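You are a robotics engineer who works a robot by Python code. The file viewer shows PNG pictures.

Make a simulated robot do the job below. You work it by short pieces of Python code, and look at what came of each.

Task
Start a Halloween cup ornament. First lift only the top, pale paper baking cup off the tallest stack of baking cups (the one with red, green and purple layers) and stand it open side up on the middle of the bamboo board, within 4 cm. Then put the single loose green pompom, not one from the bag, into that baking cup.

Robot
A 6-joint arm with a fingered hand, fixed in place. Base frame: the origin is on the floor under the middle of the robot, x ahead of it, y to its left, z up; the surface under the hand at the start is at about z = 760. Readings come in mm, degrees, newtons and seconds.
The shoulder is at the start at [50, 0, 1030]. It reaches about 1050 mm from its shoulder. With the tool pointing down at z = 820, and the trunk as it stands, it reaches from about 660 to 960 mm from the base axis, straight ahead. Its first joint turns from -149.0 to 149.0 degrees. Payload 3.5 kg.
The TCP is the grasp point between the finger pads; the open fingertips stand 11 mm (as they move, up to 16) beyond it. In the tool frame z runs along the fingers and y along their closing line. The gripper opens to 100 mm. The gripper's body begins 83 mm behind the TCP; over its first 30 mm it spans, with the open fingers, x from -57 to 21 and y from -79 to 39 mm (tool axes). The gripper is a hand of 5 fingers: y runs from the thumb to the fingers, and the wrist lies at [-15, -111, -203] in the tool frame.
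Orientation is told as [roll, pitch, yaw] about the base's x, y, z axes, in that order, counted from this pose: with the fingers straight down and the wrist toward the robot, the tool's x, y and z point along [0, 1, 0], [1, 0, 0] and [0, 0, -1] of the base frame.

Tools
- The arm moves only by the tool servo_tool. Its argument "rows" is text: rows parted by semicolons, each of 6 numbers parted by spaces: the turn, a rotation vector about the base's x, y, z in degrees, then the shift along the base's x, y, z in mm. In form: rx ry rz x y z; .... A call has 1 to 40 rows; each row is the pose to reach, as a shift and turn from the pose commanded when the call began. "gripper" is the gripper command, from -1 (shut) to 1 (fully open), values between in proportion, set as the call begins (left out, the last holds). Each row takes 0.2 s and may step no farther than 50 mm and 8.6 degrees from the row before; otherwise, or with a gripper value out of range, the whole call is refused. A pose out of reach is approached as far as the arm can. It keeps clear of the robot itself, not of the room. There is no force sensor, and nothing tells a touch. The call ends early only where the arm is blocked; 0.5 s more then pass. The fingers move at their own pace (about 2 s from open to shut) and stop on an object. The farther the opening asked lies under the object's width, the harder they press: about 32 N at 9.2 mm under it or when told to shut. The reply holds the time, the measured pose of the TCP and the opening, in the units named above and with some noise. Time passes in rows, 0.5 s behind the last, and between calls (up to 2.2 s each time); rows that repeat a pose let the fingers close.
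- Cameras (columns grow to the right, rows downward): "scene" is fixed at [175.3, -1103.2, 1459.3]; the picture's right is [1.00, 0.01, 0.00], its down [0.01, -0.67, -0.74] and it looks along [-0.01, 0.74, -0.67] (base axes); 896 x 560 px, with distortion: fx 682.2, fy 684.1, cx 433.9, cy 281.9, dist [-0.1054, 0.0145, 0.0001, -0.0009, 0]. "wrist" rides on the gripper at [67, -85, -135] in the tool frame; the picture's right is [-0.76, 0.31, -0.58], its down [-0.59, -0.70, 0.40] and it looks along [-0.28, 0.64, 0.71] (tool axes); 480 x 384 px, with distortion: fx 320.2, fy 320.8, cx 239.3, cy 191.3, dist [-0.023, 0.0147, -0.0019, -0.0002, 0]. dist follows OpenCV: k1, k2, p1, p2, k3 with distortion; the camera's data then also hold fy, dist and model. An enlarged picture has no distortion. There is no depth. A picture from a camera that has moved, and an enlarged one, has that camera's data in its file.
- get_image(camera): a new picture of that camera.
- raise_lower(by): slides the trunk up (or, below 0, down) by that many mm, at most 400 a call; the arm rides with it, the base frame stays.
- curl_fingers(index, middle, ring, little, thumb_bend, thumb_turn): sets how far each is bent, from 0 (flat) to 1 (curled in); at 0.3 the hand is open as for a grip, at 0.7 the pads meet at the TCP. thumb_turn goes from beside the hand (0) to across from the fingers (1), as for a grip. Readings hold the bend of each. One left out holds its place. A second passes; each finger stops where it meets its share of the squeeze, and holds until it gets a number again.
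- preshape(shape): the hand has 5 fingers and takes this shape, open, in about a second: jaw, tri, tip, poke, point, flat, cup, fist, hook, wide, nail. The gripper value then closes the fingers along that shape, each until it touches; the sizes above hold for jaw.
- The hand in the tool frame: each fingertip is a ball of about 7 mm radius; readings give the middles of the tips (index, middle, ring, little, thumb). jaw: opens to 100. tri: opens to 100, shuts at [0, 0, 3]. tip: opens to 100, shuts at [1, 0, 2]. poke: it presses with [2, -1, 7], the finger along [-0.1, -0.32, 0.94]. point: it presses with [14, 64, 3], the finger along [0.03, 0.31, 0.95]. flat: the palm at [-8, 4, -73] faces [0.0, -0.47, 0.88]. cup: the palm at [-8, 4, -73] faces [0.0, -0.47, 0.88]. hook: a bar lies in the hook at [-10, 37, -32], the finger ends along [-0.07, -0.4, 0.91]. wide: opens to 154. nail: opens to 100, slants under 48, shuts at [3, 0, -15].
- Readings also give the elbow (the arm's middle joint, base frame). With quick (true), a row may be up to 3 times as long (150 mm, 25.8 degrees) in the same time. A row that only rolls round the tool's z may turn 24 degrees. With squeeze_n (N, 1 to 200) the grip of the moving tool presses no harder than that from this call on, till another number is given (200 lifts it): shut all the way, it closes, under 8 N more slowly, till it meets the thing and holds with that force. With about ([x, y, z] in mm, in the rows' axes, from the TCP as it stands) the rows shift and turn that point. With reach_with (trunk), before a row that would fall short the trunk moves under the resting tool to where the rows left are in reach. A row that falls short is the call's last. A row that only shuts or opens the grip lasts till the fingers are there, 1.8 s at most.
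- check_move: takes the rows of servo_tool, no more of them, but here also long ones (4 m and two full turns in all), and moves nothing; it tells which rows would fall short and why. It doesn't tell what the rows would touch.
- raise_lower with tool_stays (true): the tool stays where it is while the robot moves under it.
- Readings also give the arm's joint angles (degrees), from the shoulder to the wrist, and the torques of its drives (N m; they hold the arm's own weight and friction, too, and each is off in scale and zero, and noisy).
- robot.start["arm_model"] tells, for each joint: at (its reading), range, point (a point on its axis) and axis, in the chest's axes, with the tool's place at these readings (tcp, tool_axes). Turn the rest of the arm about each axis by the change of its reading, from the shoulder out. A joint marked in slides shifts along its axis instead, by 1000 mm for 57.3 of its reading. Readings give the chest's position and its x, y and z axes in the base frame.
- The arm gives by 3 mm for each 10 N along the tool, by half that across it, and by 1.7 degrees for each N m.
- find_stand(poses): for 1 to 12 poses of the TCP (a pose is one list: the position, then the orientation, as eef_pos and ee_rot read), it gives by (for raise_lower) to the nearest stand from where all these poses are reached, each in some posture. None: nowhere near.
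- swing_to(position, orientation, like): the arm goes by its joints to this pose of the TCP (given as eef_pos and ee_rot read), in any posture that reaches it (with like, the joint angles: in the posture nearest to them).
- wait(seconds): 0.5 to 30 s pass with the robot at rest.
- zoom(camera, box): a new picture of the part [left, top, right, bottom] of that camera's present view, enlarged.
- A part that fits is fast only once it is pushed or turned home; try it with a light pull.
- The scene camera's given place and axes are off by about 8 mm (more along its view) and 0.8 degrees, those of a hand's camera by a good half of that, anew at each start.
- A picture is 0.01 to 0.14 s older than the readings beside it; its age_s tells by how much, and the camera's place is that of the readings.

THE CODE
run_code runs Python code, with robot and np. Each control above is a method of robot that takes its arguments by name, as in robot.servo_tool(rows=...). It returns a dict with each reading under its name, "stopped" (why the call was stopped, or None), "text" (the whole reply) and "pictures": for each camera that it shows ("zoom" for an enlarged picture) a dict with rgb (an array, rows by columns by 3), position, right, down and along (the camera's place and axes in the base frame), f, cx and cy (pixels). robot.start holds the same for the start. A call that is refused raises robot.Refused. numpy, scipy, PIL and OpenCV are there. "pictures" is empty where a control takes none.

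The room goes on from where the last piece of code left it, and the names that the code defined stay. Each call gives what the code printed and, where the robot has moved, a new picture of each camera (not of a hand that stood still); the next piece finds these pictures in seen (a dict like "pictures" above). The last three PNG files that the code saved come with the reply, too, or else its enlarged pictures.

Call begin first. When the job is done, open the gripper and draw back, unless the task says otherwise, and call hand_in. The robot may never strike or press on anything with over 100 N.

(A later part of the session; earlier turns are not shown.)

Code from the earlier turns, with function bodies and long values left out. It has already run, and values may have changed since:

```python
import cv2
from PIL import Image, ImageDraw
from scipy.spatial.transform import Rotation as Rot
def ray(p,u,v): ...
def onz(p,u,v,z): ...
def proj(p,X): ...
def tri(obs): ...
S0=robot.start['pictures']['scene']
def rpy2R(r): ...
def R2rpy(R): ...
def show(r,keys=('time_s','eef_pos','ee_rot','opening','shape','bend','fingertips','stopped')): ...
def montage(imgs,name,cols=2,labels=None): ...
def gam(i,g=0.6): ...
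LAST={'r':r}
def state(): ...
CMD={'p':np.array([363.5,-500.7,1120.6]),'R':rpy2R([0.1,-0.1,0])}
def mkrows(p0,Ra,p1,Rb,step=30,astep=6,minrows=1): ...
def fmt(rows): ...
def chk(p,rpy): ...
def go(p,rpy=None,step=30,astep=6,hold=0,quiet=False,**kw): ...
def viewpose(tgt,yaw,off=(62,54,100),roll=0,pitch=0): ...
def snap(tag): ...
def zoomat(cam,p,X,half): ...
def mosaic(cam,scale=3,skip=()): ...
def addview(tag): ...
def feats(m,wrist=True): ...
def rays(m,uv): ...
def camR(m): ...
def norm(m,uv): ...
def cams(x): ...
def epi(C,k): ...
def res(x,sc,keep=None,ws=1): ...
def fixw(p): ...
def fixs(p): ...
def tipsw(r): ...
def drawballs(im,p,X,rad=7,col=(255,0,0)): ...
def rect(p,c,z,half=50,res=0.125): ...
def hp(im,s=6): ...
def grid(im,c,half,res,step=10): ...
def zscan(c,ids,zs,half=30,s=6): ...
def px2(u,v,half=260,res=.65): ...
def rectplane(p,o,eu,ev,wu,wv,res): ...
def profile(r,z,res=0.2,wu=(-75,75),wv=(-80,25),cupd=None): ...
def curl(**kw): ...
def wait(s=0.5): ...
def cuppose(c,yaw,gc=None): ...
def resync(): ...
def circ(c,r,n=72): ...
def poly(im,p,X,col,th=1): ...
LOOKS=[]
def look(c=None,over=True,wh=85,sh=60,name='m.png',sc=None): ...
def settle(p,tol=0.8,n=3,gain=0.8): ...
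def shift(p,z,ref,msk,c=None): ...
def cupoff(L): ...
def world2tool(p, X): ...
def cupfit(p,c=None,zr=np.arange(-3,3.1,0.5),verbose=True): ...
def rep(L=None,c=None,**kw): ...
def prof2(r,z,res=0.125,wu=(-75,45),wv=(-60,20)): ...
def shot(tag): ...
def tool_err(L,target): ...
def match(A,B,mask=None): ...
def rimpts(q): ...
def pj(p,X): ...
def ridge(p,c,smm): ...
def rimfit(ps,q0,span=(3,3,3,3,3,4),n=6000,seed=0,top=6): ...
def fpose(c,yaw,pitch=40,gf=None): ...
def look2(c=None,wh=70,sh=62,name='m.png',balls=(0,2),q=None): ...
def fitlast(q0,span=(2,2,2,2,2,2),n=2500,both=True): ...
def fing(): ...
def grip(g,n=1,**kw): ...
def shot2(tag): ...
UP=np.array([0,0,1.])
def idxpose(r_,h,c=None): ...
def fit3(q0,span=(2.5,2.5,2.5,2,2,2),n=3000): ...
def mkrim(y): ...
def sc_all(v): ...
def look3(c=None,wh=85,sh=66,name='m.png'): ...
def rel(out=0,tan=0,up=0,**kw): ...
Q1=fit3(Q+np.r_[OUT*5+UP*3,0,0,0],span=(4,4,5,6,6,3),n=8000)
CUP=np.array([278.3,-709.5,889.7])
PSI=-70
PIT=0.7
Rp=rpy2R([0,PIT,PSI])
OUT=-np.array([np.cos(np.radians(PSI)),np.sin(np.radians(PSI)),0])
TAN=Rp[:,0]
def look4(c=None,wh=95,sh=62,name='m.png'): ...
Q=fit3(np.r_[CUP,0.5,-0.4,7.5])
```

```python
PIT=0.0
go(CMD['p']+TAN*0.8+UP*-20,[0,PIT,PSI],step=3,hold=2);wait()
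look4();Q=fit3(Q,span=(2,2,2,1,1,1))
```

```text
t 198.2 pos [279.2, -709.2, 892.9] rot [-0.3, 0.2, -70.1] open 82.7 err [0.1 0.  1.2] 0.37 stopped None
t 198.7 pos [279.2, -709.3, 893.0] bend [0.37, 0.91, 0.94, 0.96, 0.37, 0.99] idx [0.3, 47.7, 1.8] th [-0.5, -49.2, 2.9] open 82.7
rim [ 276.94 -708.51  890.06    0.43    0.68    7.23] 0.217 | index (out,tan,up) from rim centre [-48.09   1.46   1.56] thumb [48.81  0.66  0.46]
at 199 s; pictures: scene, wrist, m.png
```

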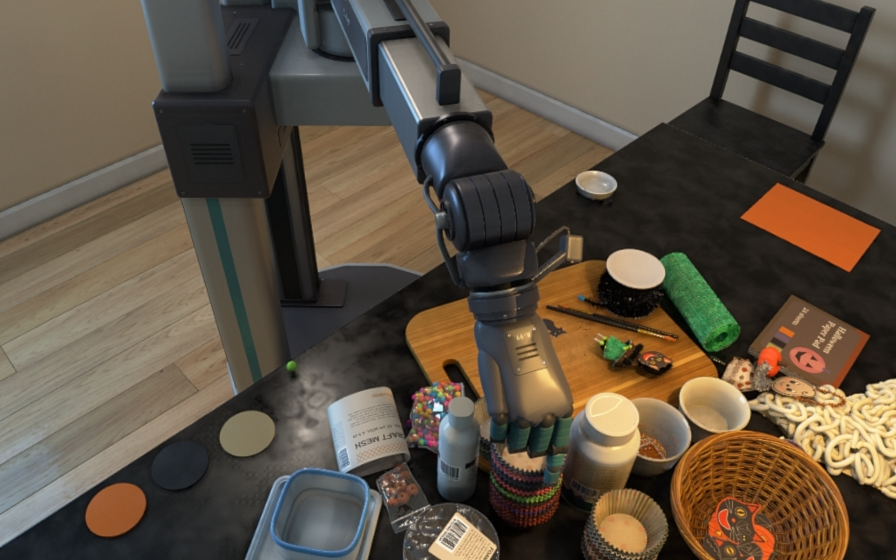

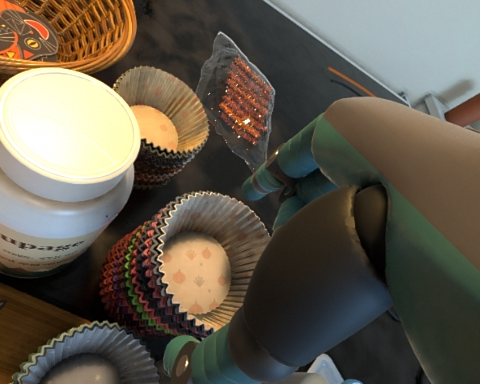

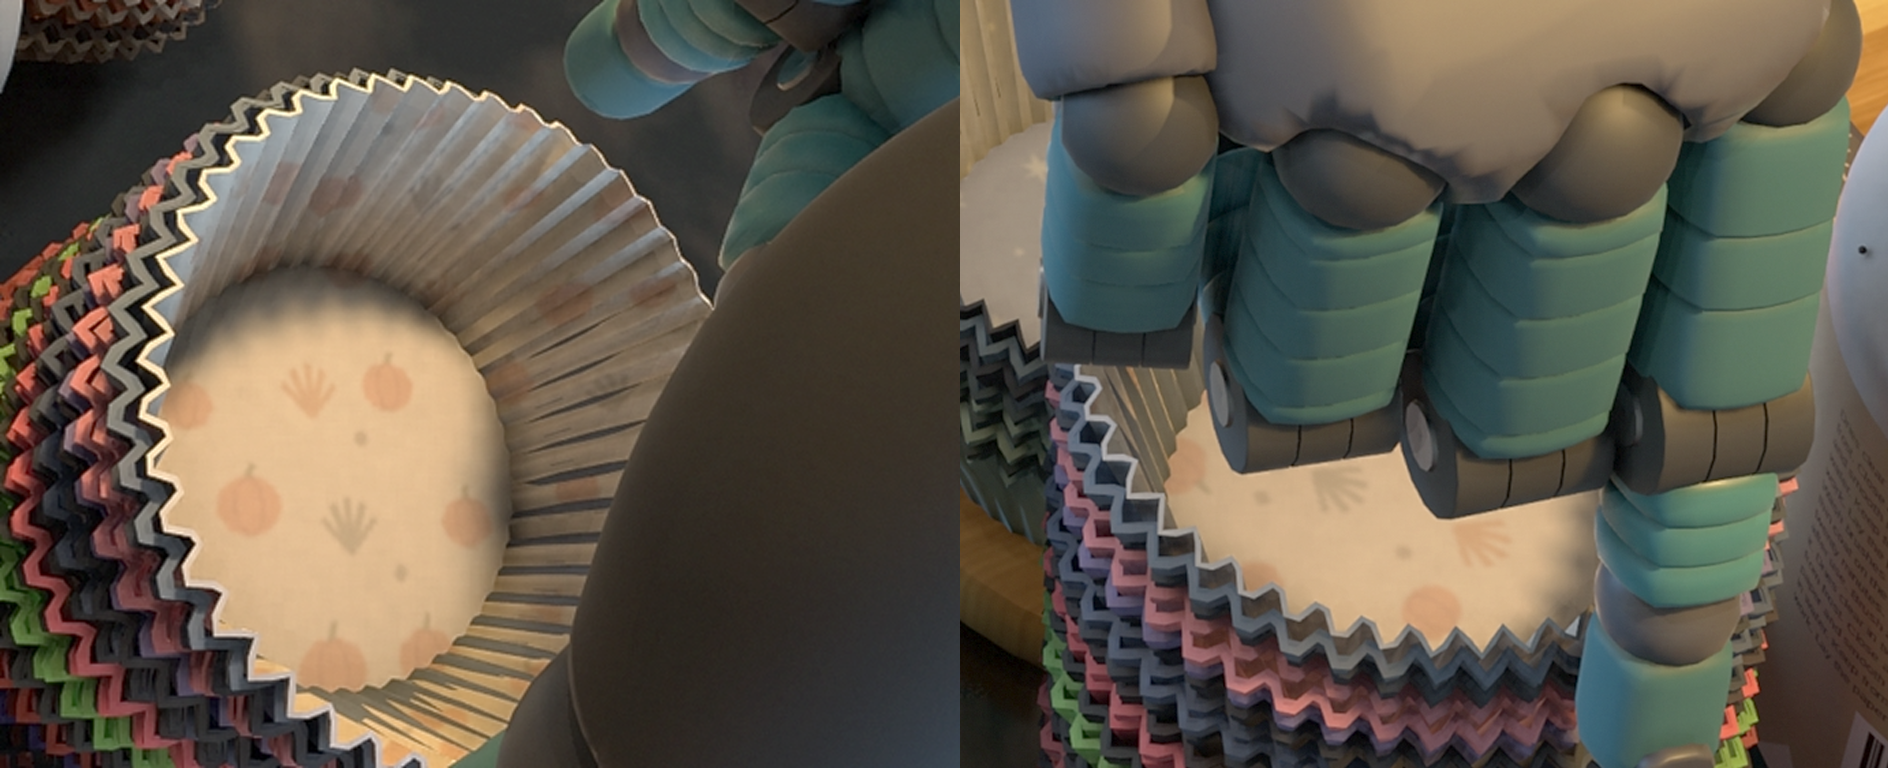

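```python
grip(0.32,4,squeeze_n=2);wait(1)
look4(sh=66);Q=fit3(Q,span=(3,3,3,3,3,2))
```

```text
t 200.6 open 68.4 bend [0.43, 0.94, 0.96, 0.98, 0.42, 1.0] idx [-0.2, 39.8, 2.6] th [-0.3, -42.8, 3.1] None
t 201.7 pos [279.2, -709.3, 893.2] bend [0.43, 0.95, 0.96, 0.98, 0.42, 1.0] idx [-0.2, 39.8, 2.6] th [-0.3, -42.8, 3.1] open 68.4
rim [ 276.94 -708.09  888.76   -0.82    0.13    8.17] 0.189 | index (out,tan,up) from rim centre [-40.6    0.8    2.27] thumb [42.    0.7   1.77]
at 202 s; pictures: scene, wrist, m.png
```

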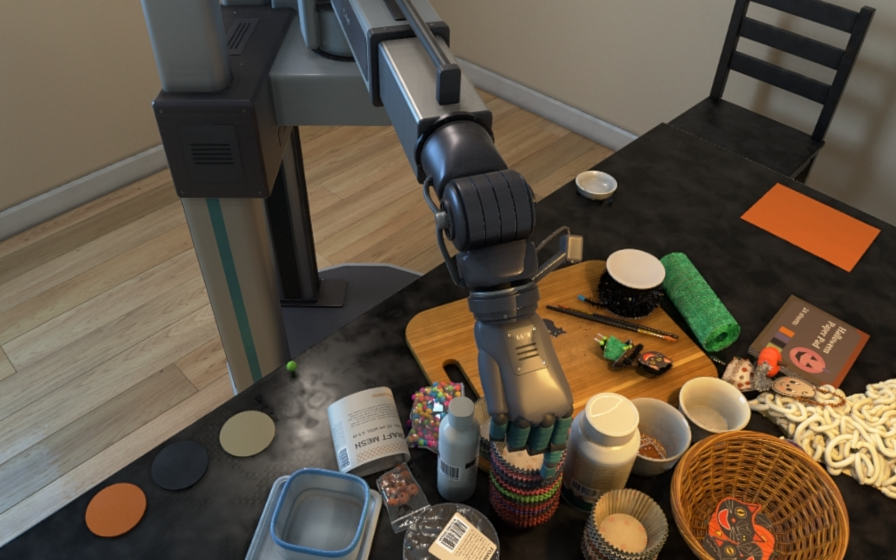

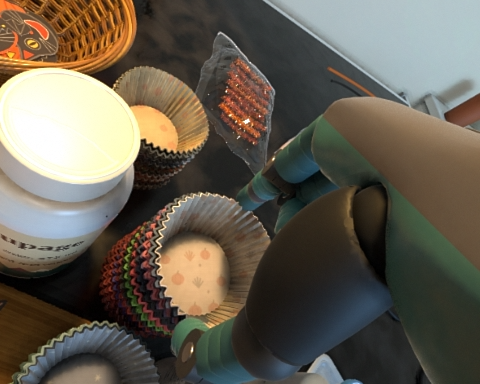

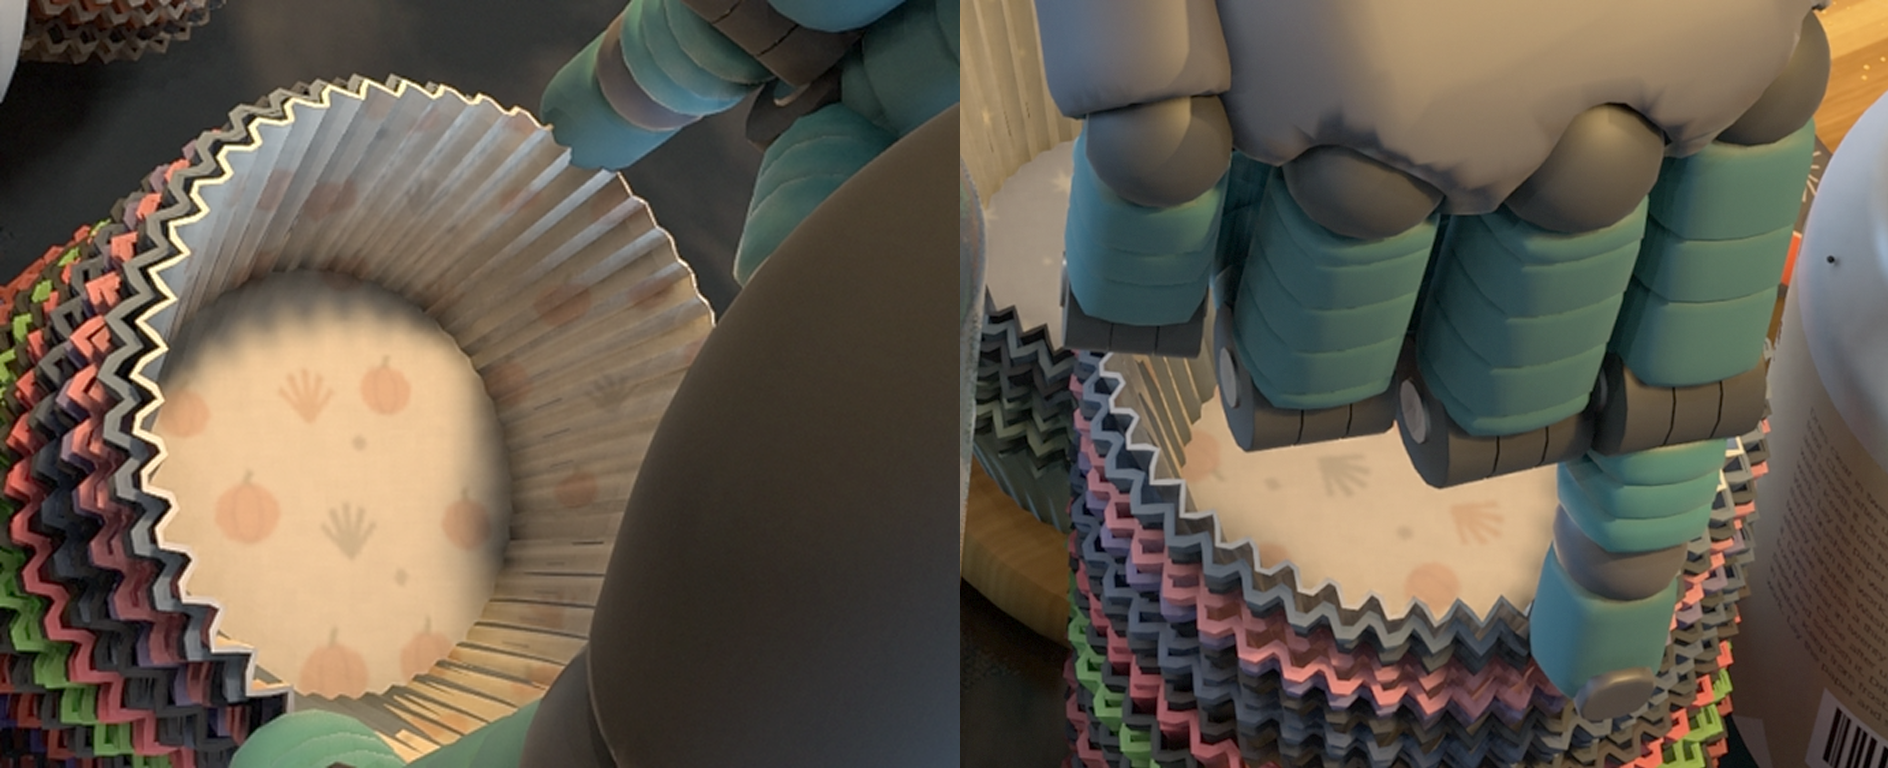

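```python
rel(up=7.5,step=2.5,hold=0);print(LAST['r']['fingertips'][0],LAST['r']['fingertips'][4])
look4(c=CUP+[0,0,4],sh=66);Q1=fit3(Q+[0,0,4,0,0,0],span=(3,3,6,6,6,2),n=8000)
```

```text
t 205.2 pos [279.7, -711.0, 901.7] rot [-0.3, 0.2, -70.1] open 68.0 err [ 0.6 -1.8  2.5] 0.37 stopped None
[-0.2, 39.8, 2.6] [-1.5, -41.5, 3.1]
rim [ 277.87 -710.75  895.47   -1.11    0.2     9.08] 0.181 | index (out,tan,up) from rim centre [-40.54   1.27   2.76] thumb [40.76 -0.03  2.26]
at 205 s; pictures: scene, wrist, m.png
```

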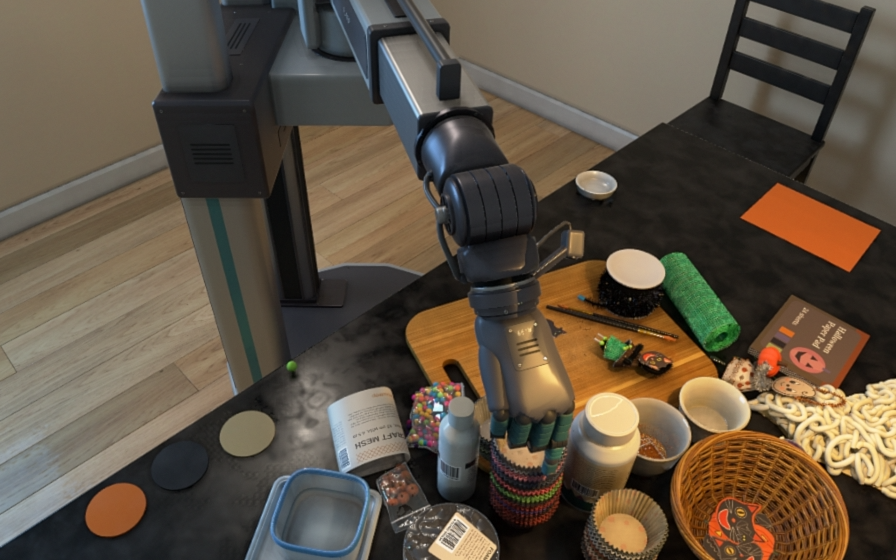

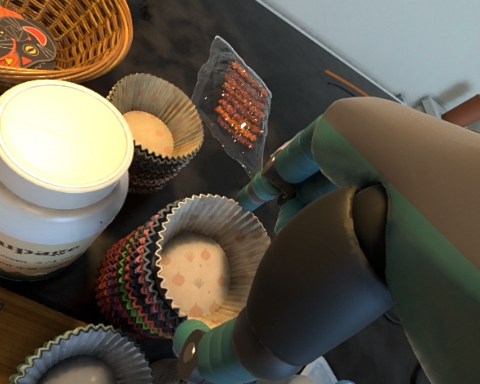

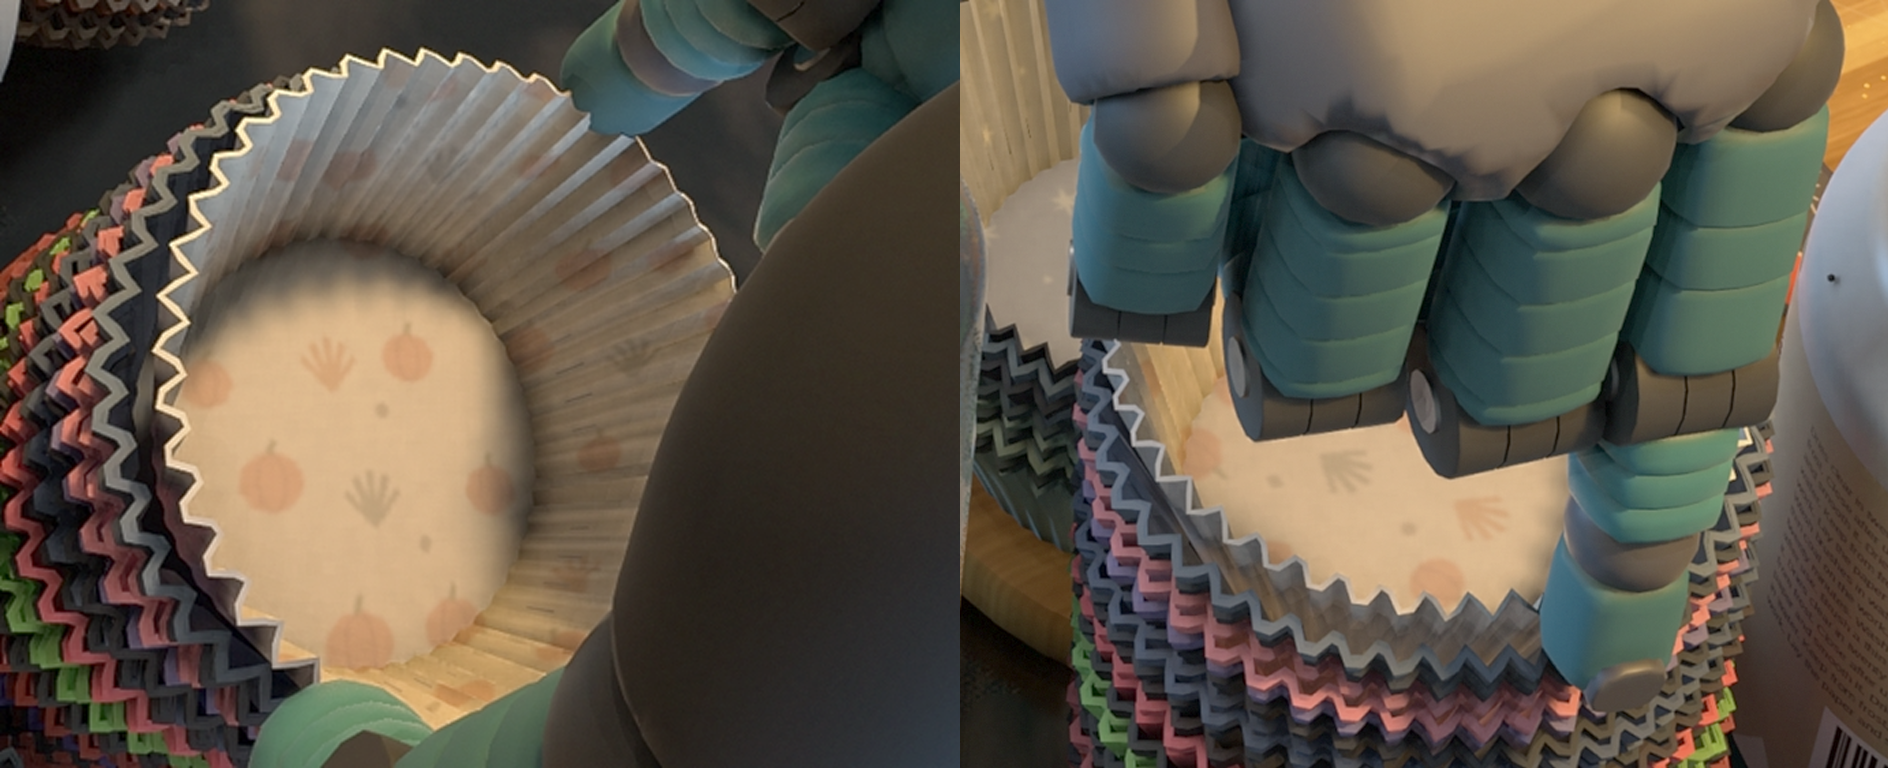

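```python
BOX=[145,180,295,345]
def wz(): return robot.zoom(camera='wrist',box=BOX)['pictures']['zoom']
def drift(A,B):
    ga=cv2.cvtColor(A['rgb'],cv2.COLOR_RGB2GRAY);gb=cv2.cvtColor(B['rgb'],cv2.COLOR_RGB2GRAY)
    out=[]
    for (u,v) in ((195,258),(186,276),(200,282),(195,200),(163,250)):
        x=(u-239.3)/320.2*A['f']+A['cx'];y=(v-191.3)/320.8*A['f']+A['cy'];x,y=int(x),int(y);h=14;s=14
        if y-h-s<0 or x-h-s<0: continue
        cc=cv2.matchTemplate(gb[y-h-s:y+h+s,x-h-s:x+h+s],ga[y-h:y+h,x-h:x+h],cv2.TM_CCOEFF_NORMED)
        cc=cv2.resize(cc,None,fx=8,fy=8,interpolation=cv2.INTER_CUBIC);k=np.unravel_index(cc.argmax(),cc.shape)
        out.append(np.r_[((np.array(k[::-1])+.5)/8-.5-s)*175/A['f'],cc.max()])
    return np.array(out)
A0=wz();wait(4);A1=wz();print(drift(A0,A1));wait(4);A2=wz();print(drift(A0,A2))
montage([A0['rgb'],A1['rgb'],A2['rgb']],'m.png',3)
```

```text
t 209.2 pos [279.7, -710.8, 901.4] bend [0.43, 0.95, 0.96, 0.98, 0.42, 1.0] idx [-0.2, 39.8, 2.6] th [1.1, -41.8, 3.3] open 68.0
[[-0.28 -0.1   0.98]
 [-0.37 -0.1   0.99]
 [-0.37 -0.07  1.  ]
 [-0.04 -0.16  0.99]
 [-0.31 -0.34  1.  ]]
t 213.2 pos [279.7, -710.8, 901.4] bend [0.43, 0.95, 0.96, 0.98, 0.42, 1.0] idx [-0.2, 39.8, 2.6] th [1.1, -41.8, 3.3] open 68.0
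[[-0.28 -0.07  0.98]
 [-0.37 -0.1   0.99]
 [-0.37 -0.07  1.  ]
 [-0.04 -0.16  0.99]
 [-0.31 -0.34  1.  ]]
at 213 s; pictures: scene, wrist, m.png
```

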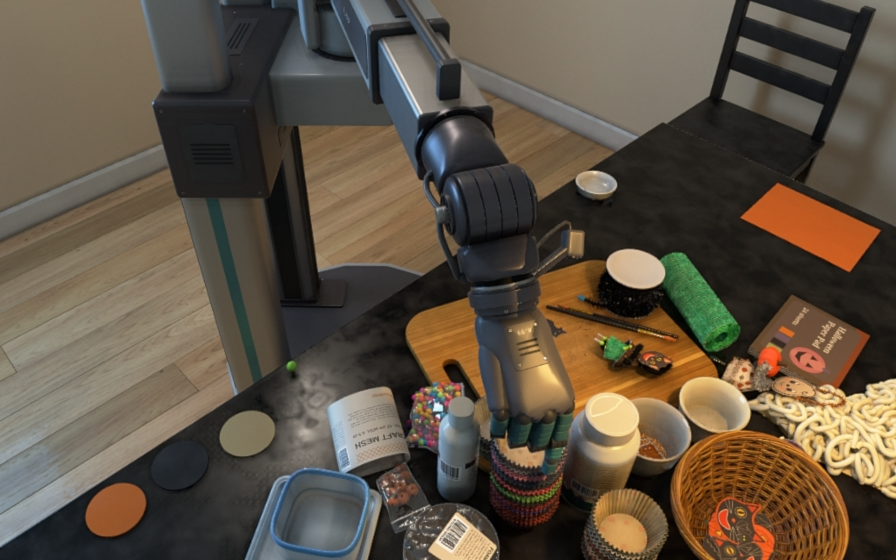

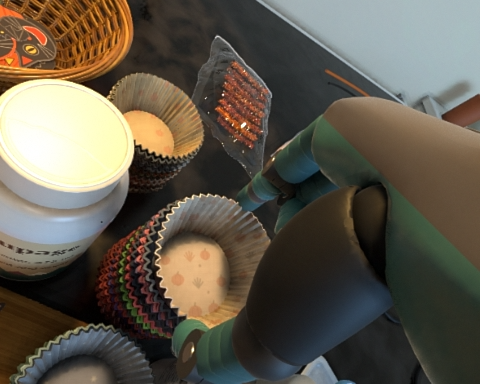

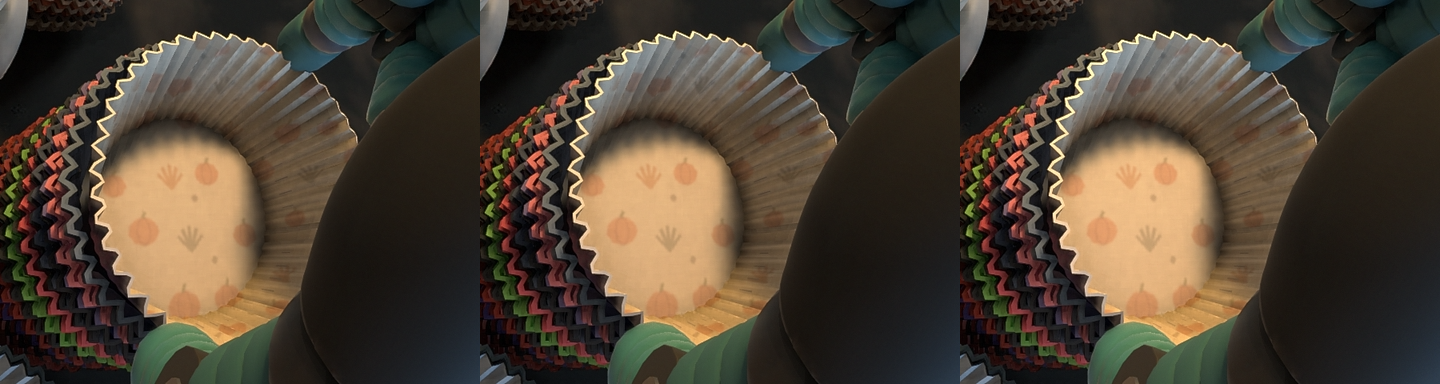

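```python
rel(up=12,step=4)
A3=wz();print(drift(A2,A3))
rows=[[0,0,0,0,0,z_] for z_ in (4,8,4,0,-4,0,4,8,4,0)]
r=robot.servo_tool(rows=fmt(rows));LAST['r']=r;print(r['eef_pos'],r['opening'],r['fingertips'][0],r['fingertips'][4])
A4=wz();print(drift(A2,A4))
look4(c=CUP+[0,0,18],sh=66);Q1=fit3(Q1+[0,0,12,0,0,0],span=(3,3,3,3,3,2),n=4000)
```

```text
t 214.3 pos [278.0, -709.4, 913.4] rot [-0.3, 0.2, -70.1] open 68.0 err [-1.1 -0.2  2.2] 0.37 stopped None
[[-0.13 -0.1   0.99]
 [-0.19 -0.1   0.99]
 [-0.19 -0.1   0.99]
 [-0.01 -0.13  0.97]
 [-0.13 -0.31  0.98]]
[277.9, -709.4, 913.4] 68.0 [-0.2, 39.8, 2.6] [1.1, -41.8, 3.3]
[[-0.19 -0.1   0.98]
 [-0.28 -0.13  0.98]
 [-0.31 -0.1   1.  ]
 [-0.04 -0.16  0.98]
 [-0.19 -0.31  0.98]]
rim [ 276.87 -708.96  908.66   -1.     -0.11    8.24] 0.18 | index (out,tan,up) from rim centre [-40.93   0.74   2.63] thumb [40.67  2.04  1.93]
at 217 s; pictures: scene, wrist, m.png
```

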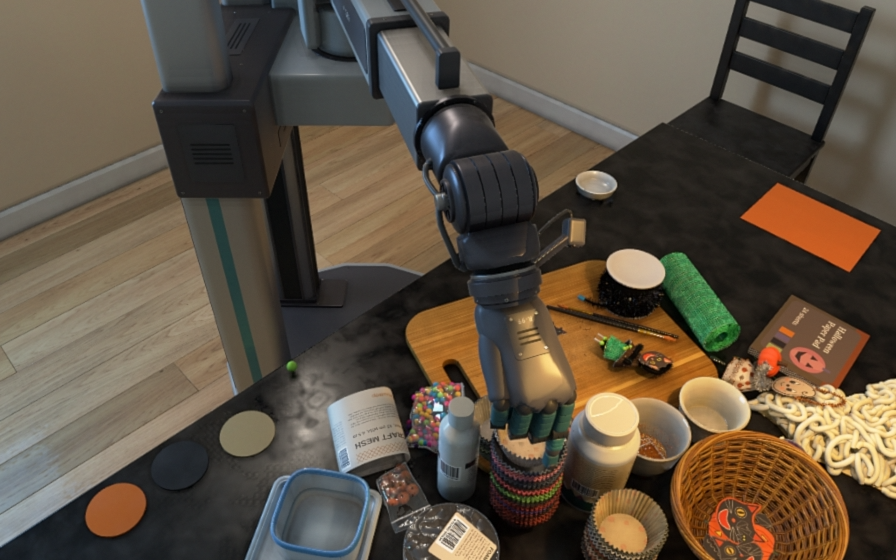

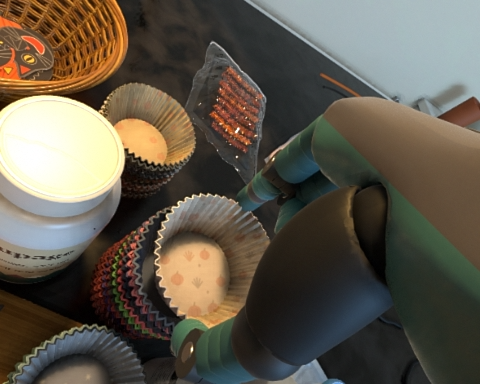

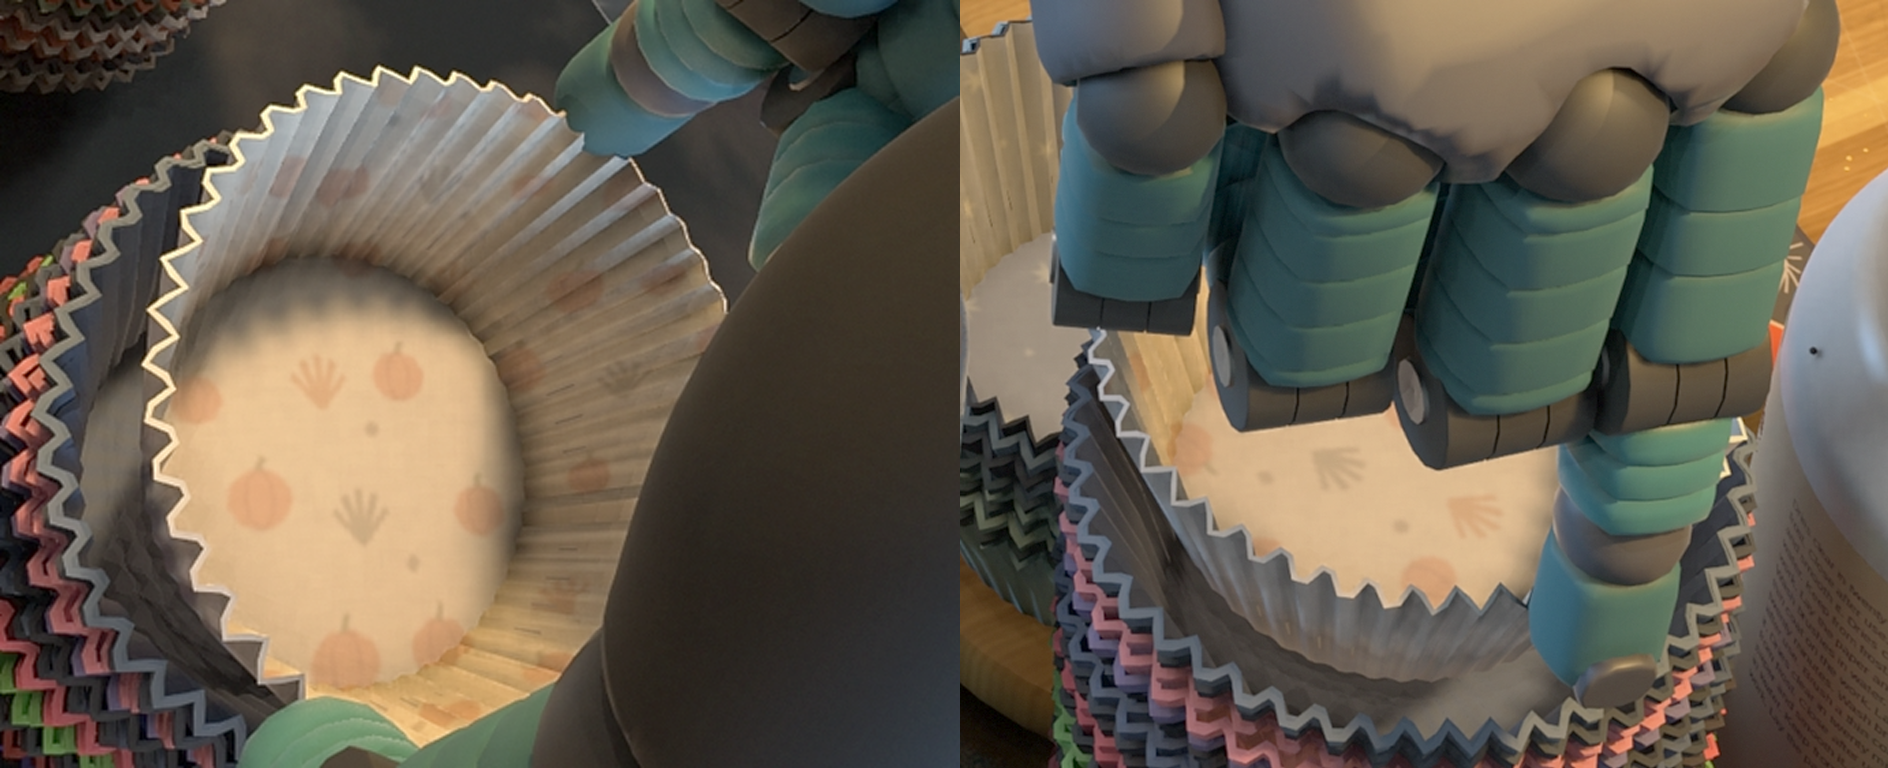

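```python
rel(up=42,step=7)
TGT=np.array([349,-492.])
for yaw in (-70,-50,-35):
    rows=mkrows(CMD['p'],CMD['R'],[*TGT,953],rpy2R([0,0,yaw]),45,8);last=rows[-1]
    rows+=[last+np.array([0,0,0,0,0,-d]) for d in (40,80,120,150)]
    print(yaw,robot.check_move(rows=fmt(rows))['text'].split('\n')[0])
print(drift(A2,wz()))
```

```text
t 218.2 pos [277.8, -710.2, 955.3] rot [-0.3, 0.2, -70.1] open 68.0 err [-1.3 -1.   2.1] 0.37 stopped None
-70 would fall short: row 6, 7, 8, 9, 10 (row 6: joint 3 at its end (1 is at the shoulder); short by 28.0 mm and 0.0 degrees; the last pose is in reach with the trunk moved by 50.0 mm; with reach_with the robot looks for a place from which the rows are in reach)
-50 would fall short: row 6, 7, 8, 9 (row 6: joint 3 at its end (1 is at the shoulder); short by 20.0 mm and 2.0 degrees; another posture of the arm reaches the last pose; with reach_with the robot looks for a place from which the rows are in reach)
-35 every row is in reach
[[-0.25 -0.1   0.95]
 [-0.34 -0.13  0.99]
 [-0.31 -0.1   0.99]
 [-0.1  -0.13  0.97]
 [-0.22 -0.22  0.92]]
at 218 s; pictures: scene, wrist, 521_zoom.png
```

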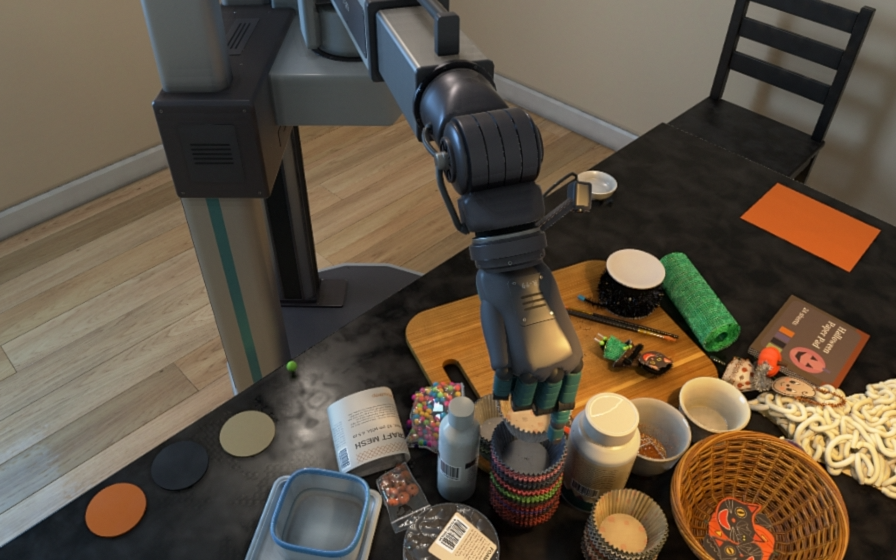

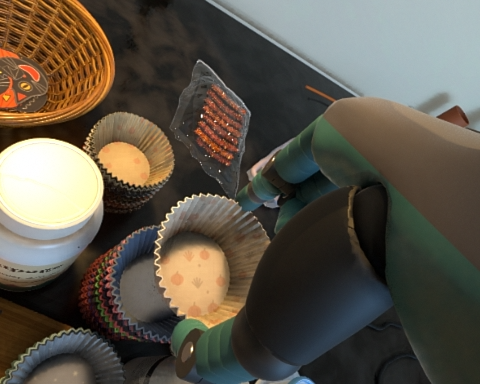

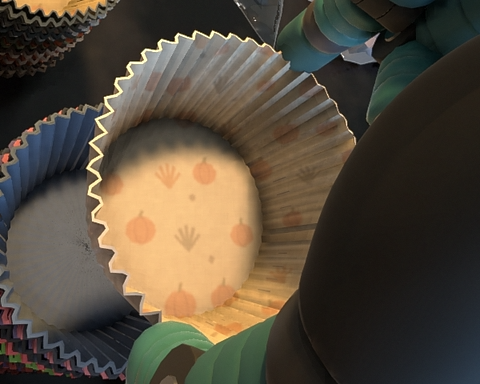

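```python
def smooth(p,rpy=None,n=16,check=True,**kw):
    Rb=CMD['R'] if rpy is None else rpy2R(rpy)
    dv=Rot.from_matrix(Rb@CMD['R'].T).as_rotvec(degrees=True);dp=np.array(p,float)-CMD['p']
    s=0.5-0.5*np.cos(np.pi*np.arange(1,n+1)/n)
    rows=[np.r_[dv*k,dp*k] for k in s]
    if check:
        t=robot.check_move(rows=fmt(rows))['text'];assert 'every row' in t,t
    r=robot.servo_tool(rows=fmt(rows),**kw);LAST['r']=r;CMD['p']=np.array(p,float);CMD['R']=Rb
    pm,_=state();print('t',r['time_s'],'pos',r['eef_pos'],'rot',r['ee_rot'],'open',r['opening'],'err',pm-CMD['p'],r['stopped'])
    if r['stopped'] or np.linalg.norm(pm-CMD['p'])>6: print(r['text']);resync();raise RuntimeError('short')
    return r
TGT=np.array([347,-493.])
smooth([318,-545,950],[0,0,-33],n=16)
smooth([*TGT,835],n=14)
print(drift(A2,wz()))
CB=np.r_[TGT,830.]
look4(c=CB,sh=75)
```

```text
t 221.8 pos [317.1, -546.3, 953.2] rot [0.1, 0.0, -32.9] open 67.8 err [-0.9 -1.3  3.2] None
t 225.0 pos [347.5, -493.8, 836.2] rot [0.0, 0.1, -33.0] open 67.7 err [ 0.5 -0.8  1.2] None
[[-0.16  0.07  0.93]
 [ 3.38 -2.7   0.87]
 [-0.19  0.1   0.91]
 [-0.46  0.22  0.56]
 [-0.34  0.58  0.88]]
at 225 s; pictures: scene, wrist, m.png
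```

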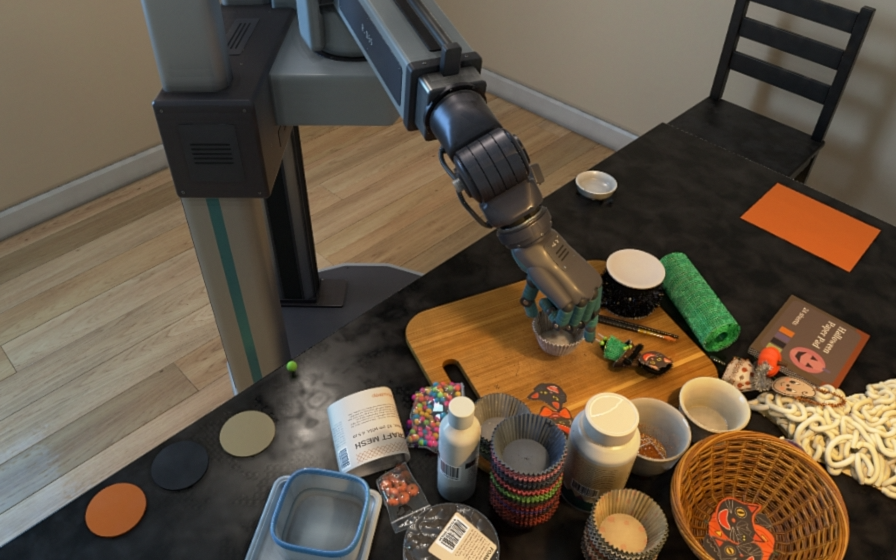

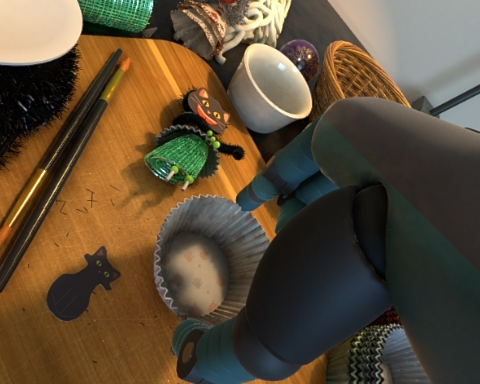

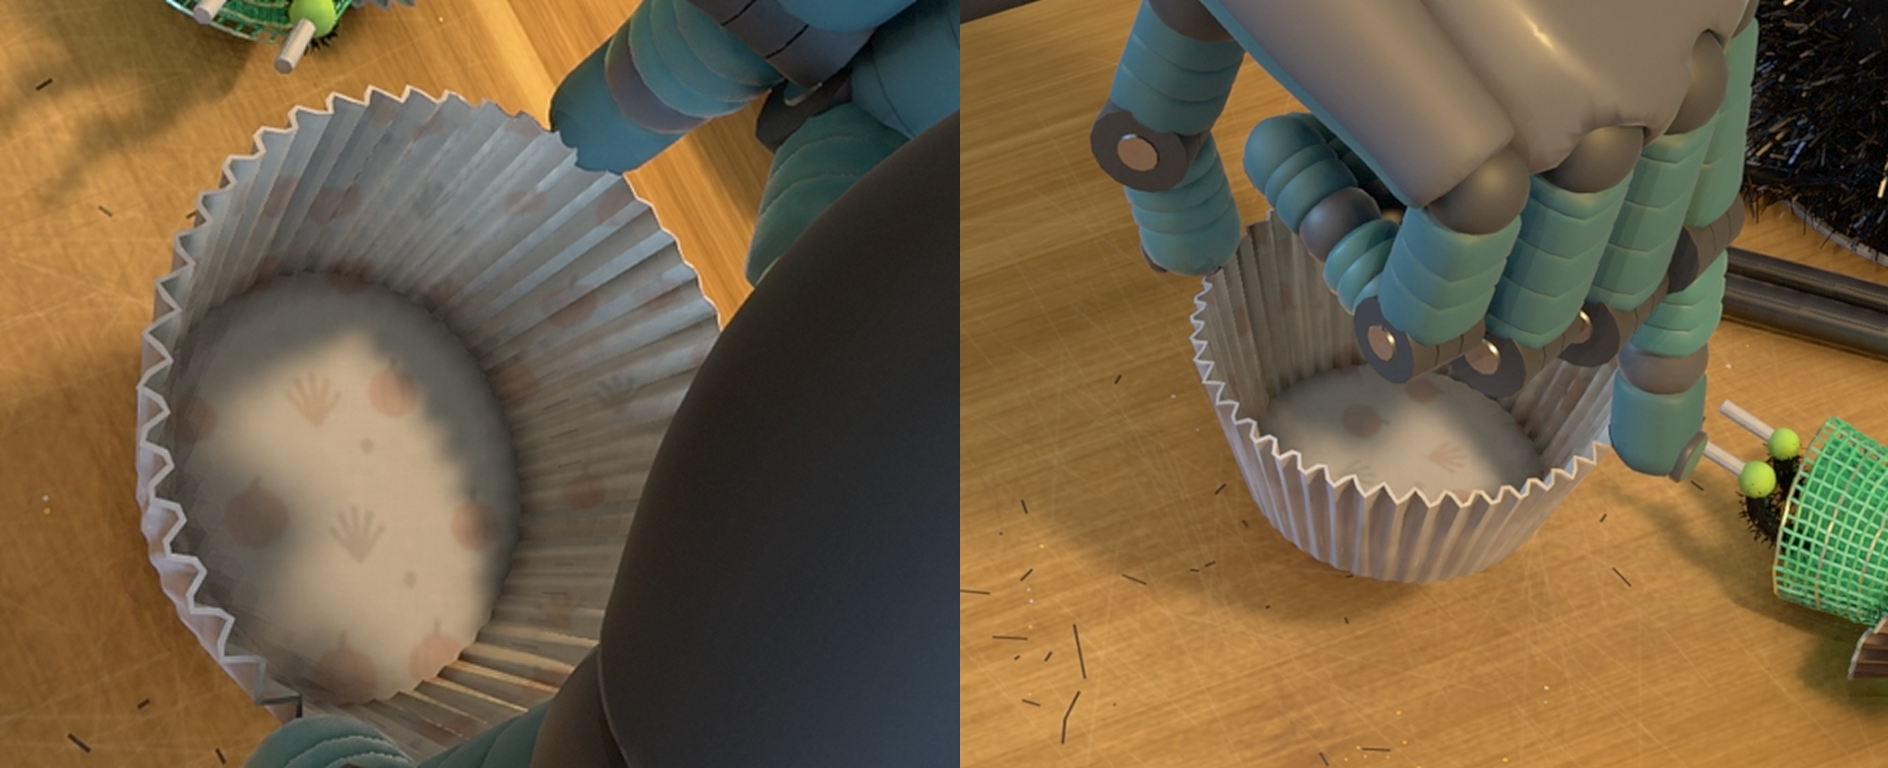

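```python
smooth([*TGT,812.5],n=8);B0=wz();ims=[B0['rgb']]
for k in range(3):
    go(CMD['p']+[0,0,-1.5],hold=1);B1=wz();d=drift(B0,B1);print(d,LAST['r']['fingertips'][0],LAST['r']['fingertips'][4]);ims.append(B1['rgb'])
    if np.median(np.hypot(d[:,0],d[:,1]))>0.55: break
look4(c=np.r_[TGT,805.],sh=75)
```

```text
t 227.0 pos [348.7, -493.2, 813.8] rot [0.0, 0.1, -33.0] open 67.7 err [ 1.7 -0.2  1.3] None
t 227.8 pos [347.3, -493.6, 812.8] rot [0.0, 0.2, -33.0] open 67.7 err [ 0.3 -0.6  1.8] 0.2 stopped None
[[-0.01  0.04  0.99]
 [ 0.04  0.04  1.  ]
 [-0.01  0.01  0.99]
 [-0.01  0.01  0.99]
 [-0.01 -0.01  1.  ]] [-0.7, 38.9, 2.9] [1.1, -41.8, 3.3]
t 228.3 pos [347.7, -492.7, 810.9] rot [0.0, 0.2, -33.0] open 67.7 err [0.7 0.3 1.4] 0.2 stopped None
[[-0.01 -0.01  0.99]
 [ 0.04 -0.07  1.  ]
 [-0.01 -0.01  0.99]
 [-0.01  0.01  0.99]
 [-0.01  0.01  1.  ]] [-0.7, 38.9, 2.9] [1.1, -41.8, 3.3]
t 228.8 pos [347.7, -493.0, 811.6] rot [0.0, 0.2, -33.0] open 67.7 err [0.7 0.  3.6] 0.2 stopped None
[[-0.01  0.01  0.99]
 [ 0.07 -0.07  1.  ]
 [-0.01 -0.04  0.99]
 [-0.01  0.01  0.99]
 [-0.01  0.01  0.99]] [-0.7, 38.9, 2.9] [1.1, -41.8, 3.3]
at 229 s; pictures: scene, wrist, m.png
```

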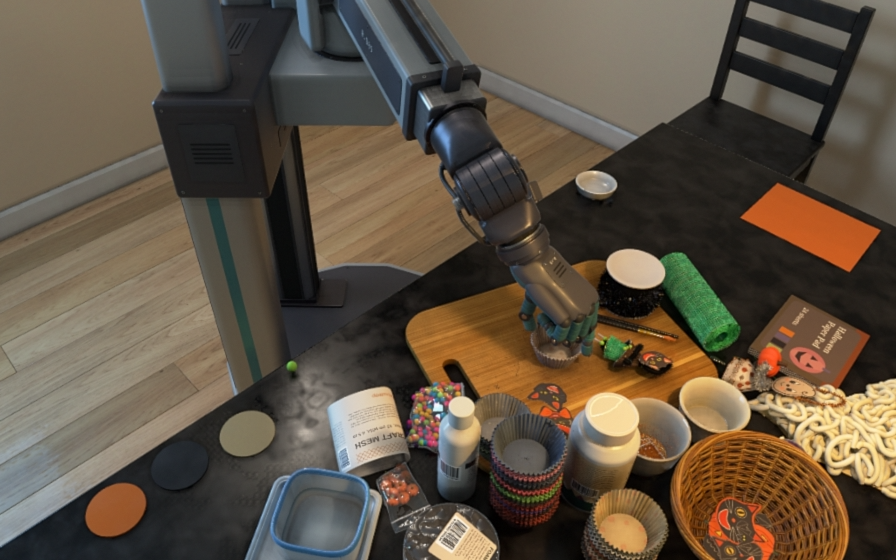

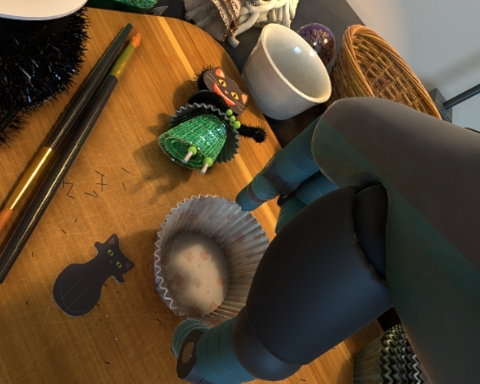

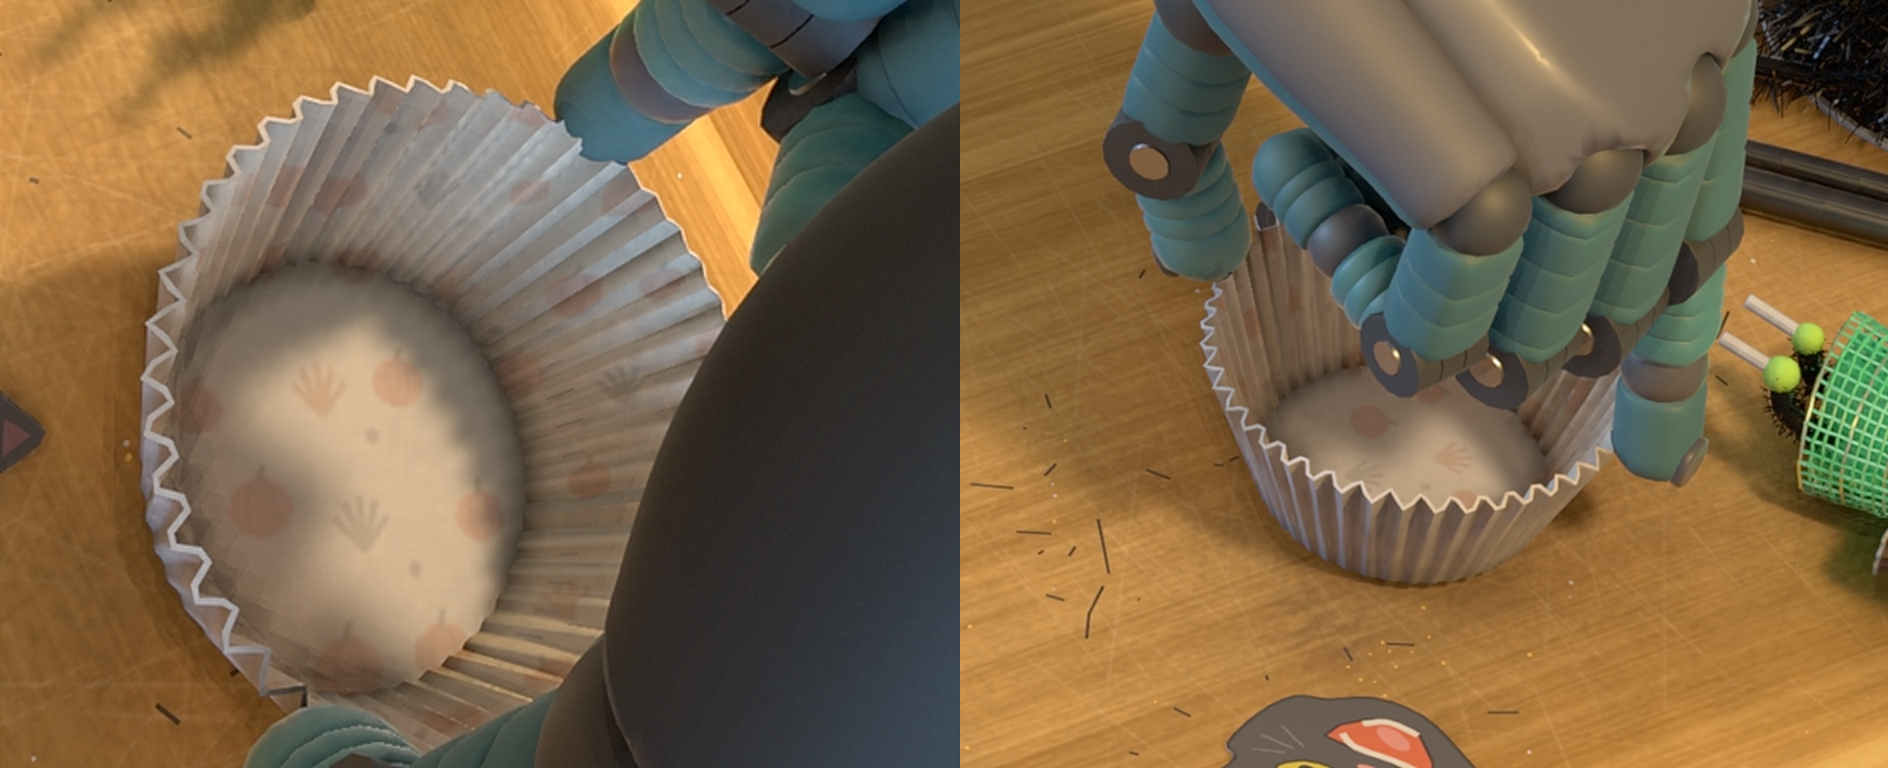

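```python
wait(1);B1=wz();print(drift(B0,B1))
for k in range(2):
    go(CMD['p']+[0,0,-1.3],hold=2);B1=wz();d=drift(B0,B1);print(d,LAST['r']['fingertips'][0],LAST['r']['fingertips'][4],LAST['r']['joint torques'])
    if np.median(np.hypot(d[:,0],d[:,1]))>0.25: break
look4(c=np.r_[TGT,805.],sh=75)
```

```text
t 229.8 pos [347.7, -493.0, 811.7] bend [0.43, 0.95, 0.96, 0.98, 0.42, 1.0] idx [-0.7, 38.9, 2.9] th [1.1, -41.8, 3.3] open 67.7
[[-0.01  0.04  0.99]
 [ 0.07 -0.07  1.  ]
 [-0.01 -0.04  0.99]
 [-0.01  0.01  0.99]
 [-0.01  0.01  0.99]]
t 230.7 pos [347.2, -493.3, 809.2] rot [0.0, 0.2, -33.0] open 67.7 err [ 0.2 -0.3  2.5] 0.2 stopped None
[[-0.01 -0.04  0.99]
 [ 0.01 -0.1   1.  ]
 [-0.04 -0.04  1.  ]
 [-0.01  0.01  0.99]
 [-0.01 -0.01  0.99]] [-0.7, 38.9, 2.9] [1.1, -41.8, 3.3] [0.09, 15.16, 0.15, -6.17, 0.48, 0.58, -0.05]
t 231.8 pos [347.2, -493.7, 809.5] rot [0.0, 0.2, -33.0] open 60.8 err [ 0.2 -0.7  4.1] 0.2 stopped None
[[ 0.01 -0.1   0.98]
 [ 0.01 -0.25  1.  ]
 [-0.04 -0.13  0.99]
 [ 0.04  0.25  0.96]
 [-0.1   0.64  0.97]] [-0.7, 38.9, 2.9] [-0.3, -40.9, 2.3] [0.2, 14.91, 0.01, -5.6, 0.35, 0.54, -0.01]
at 232 s; pictures: scene, wrist, m.png
```

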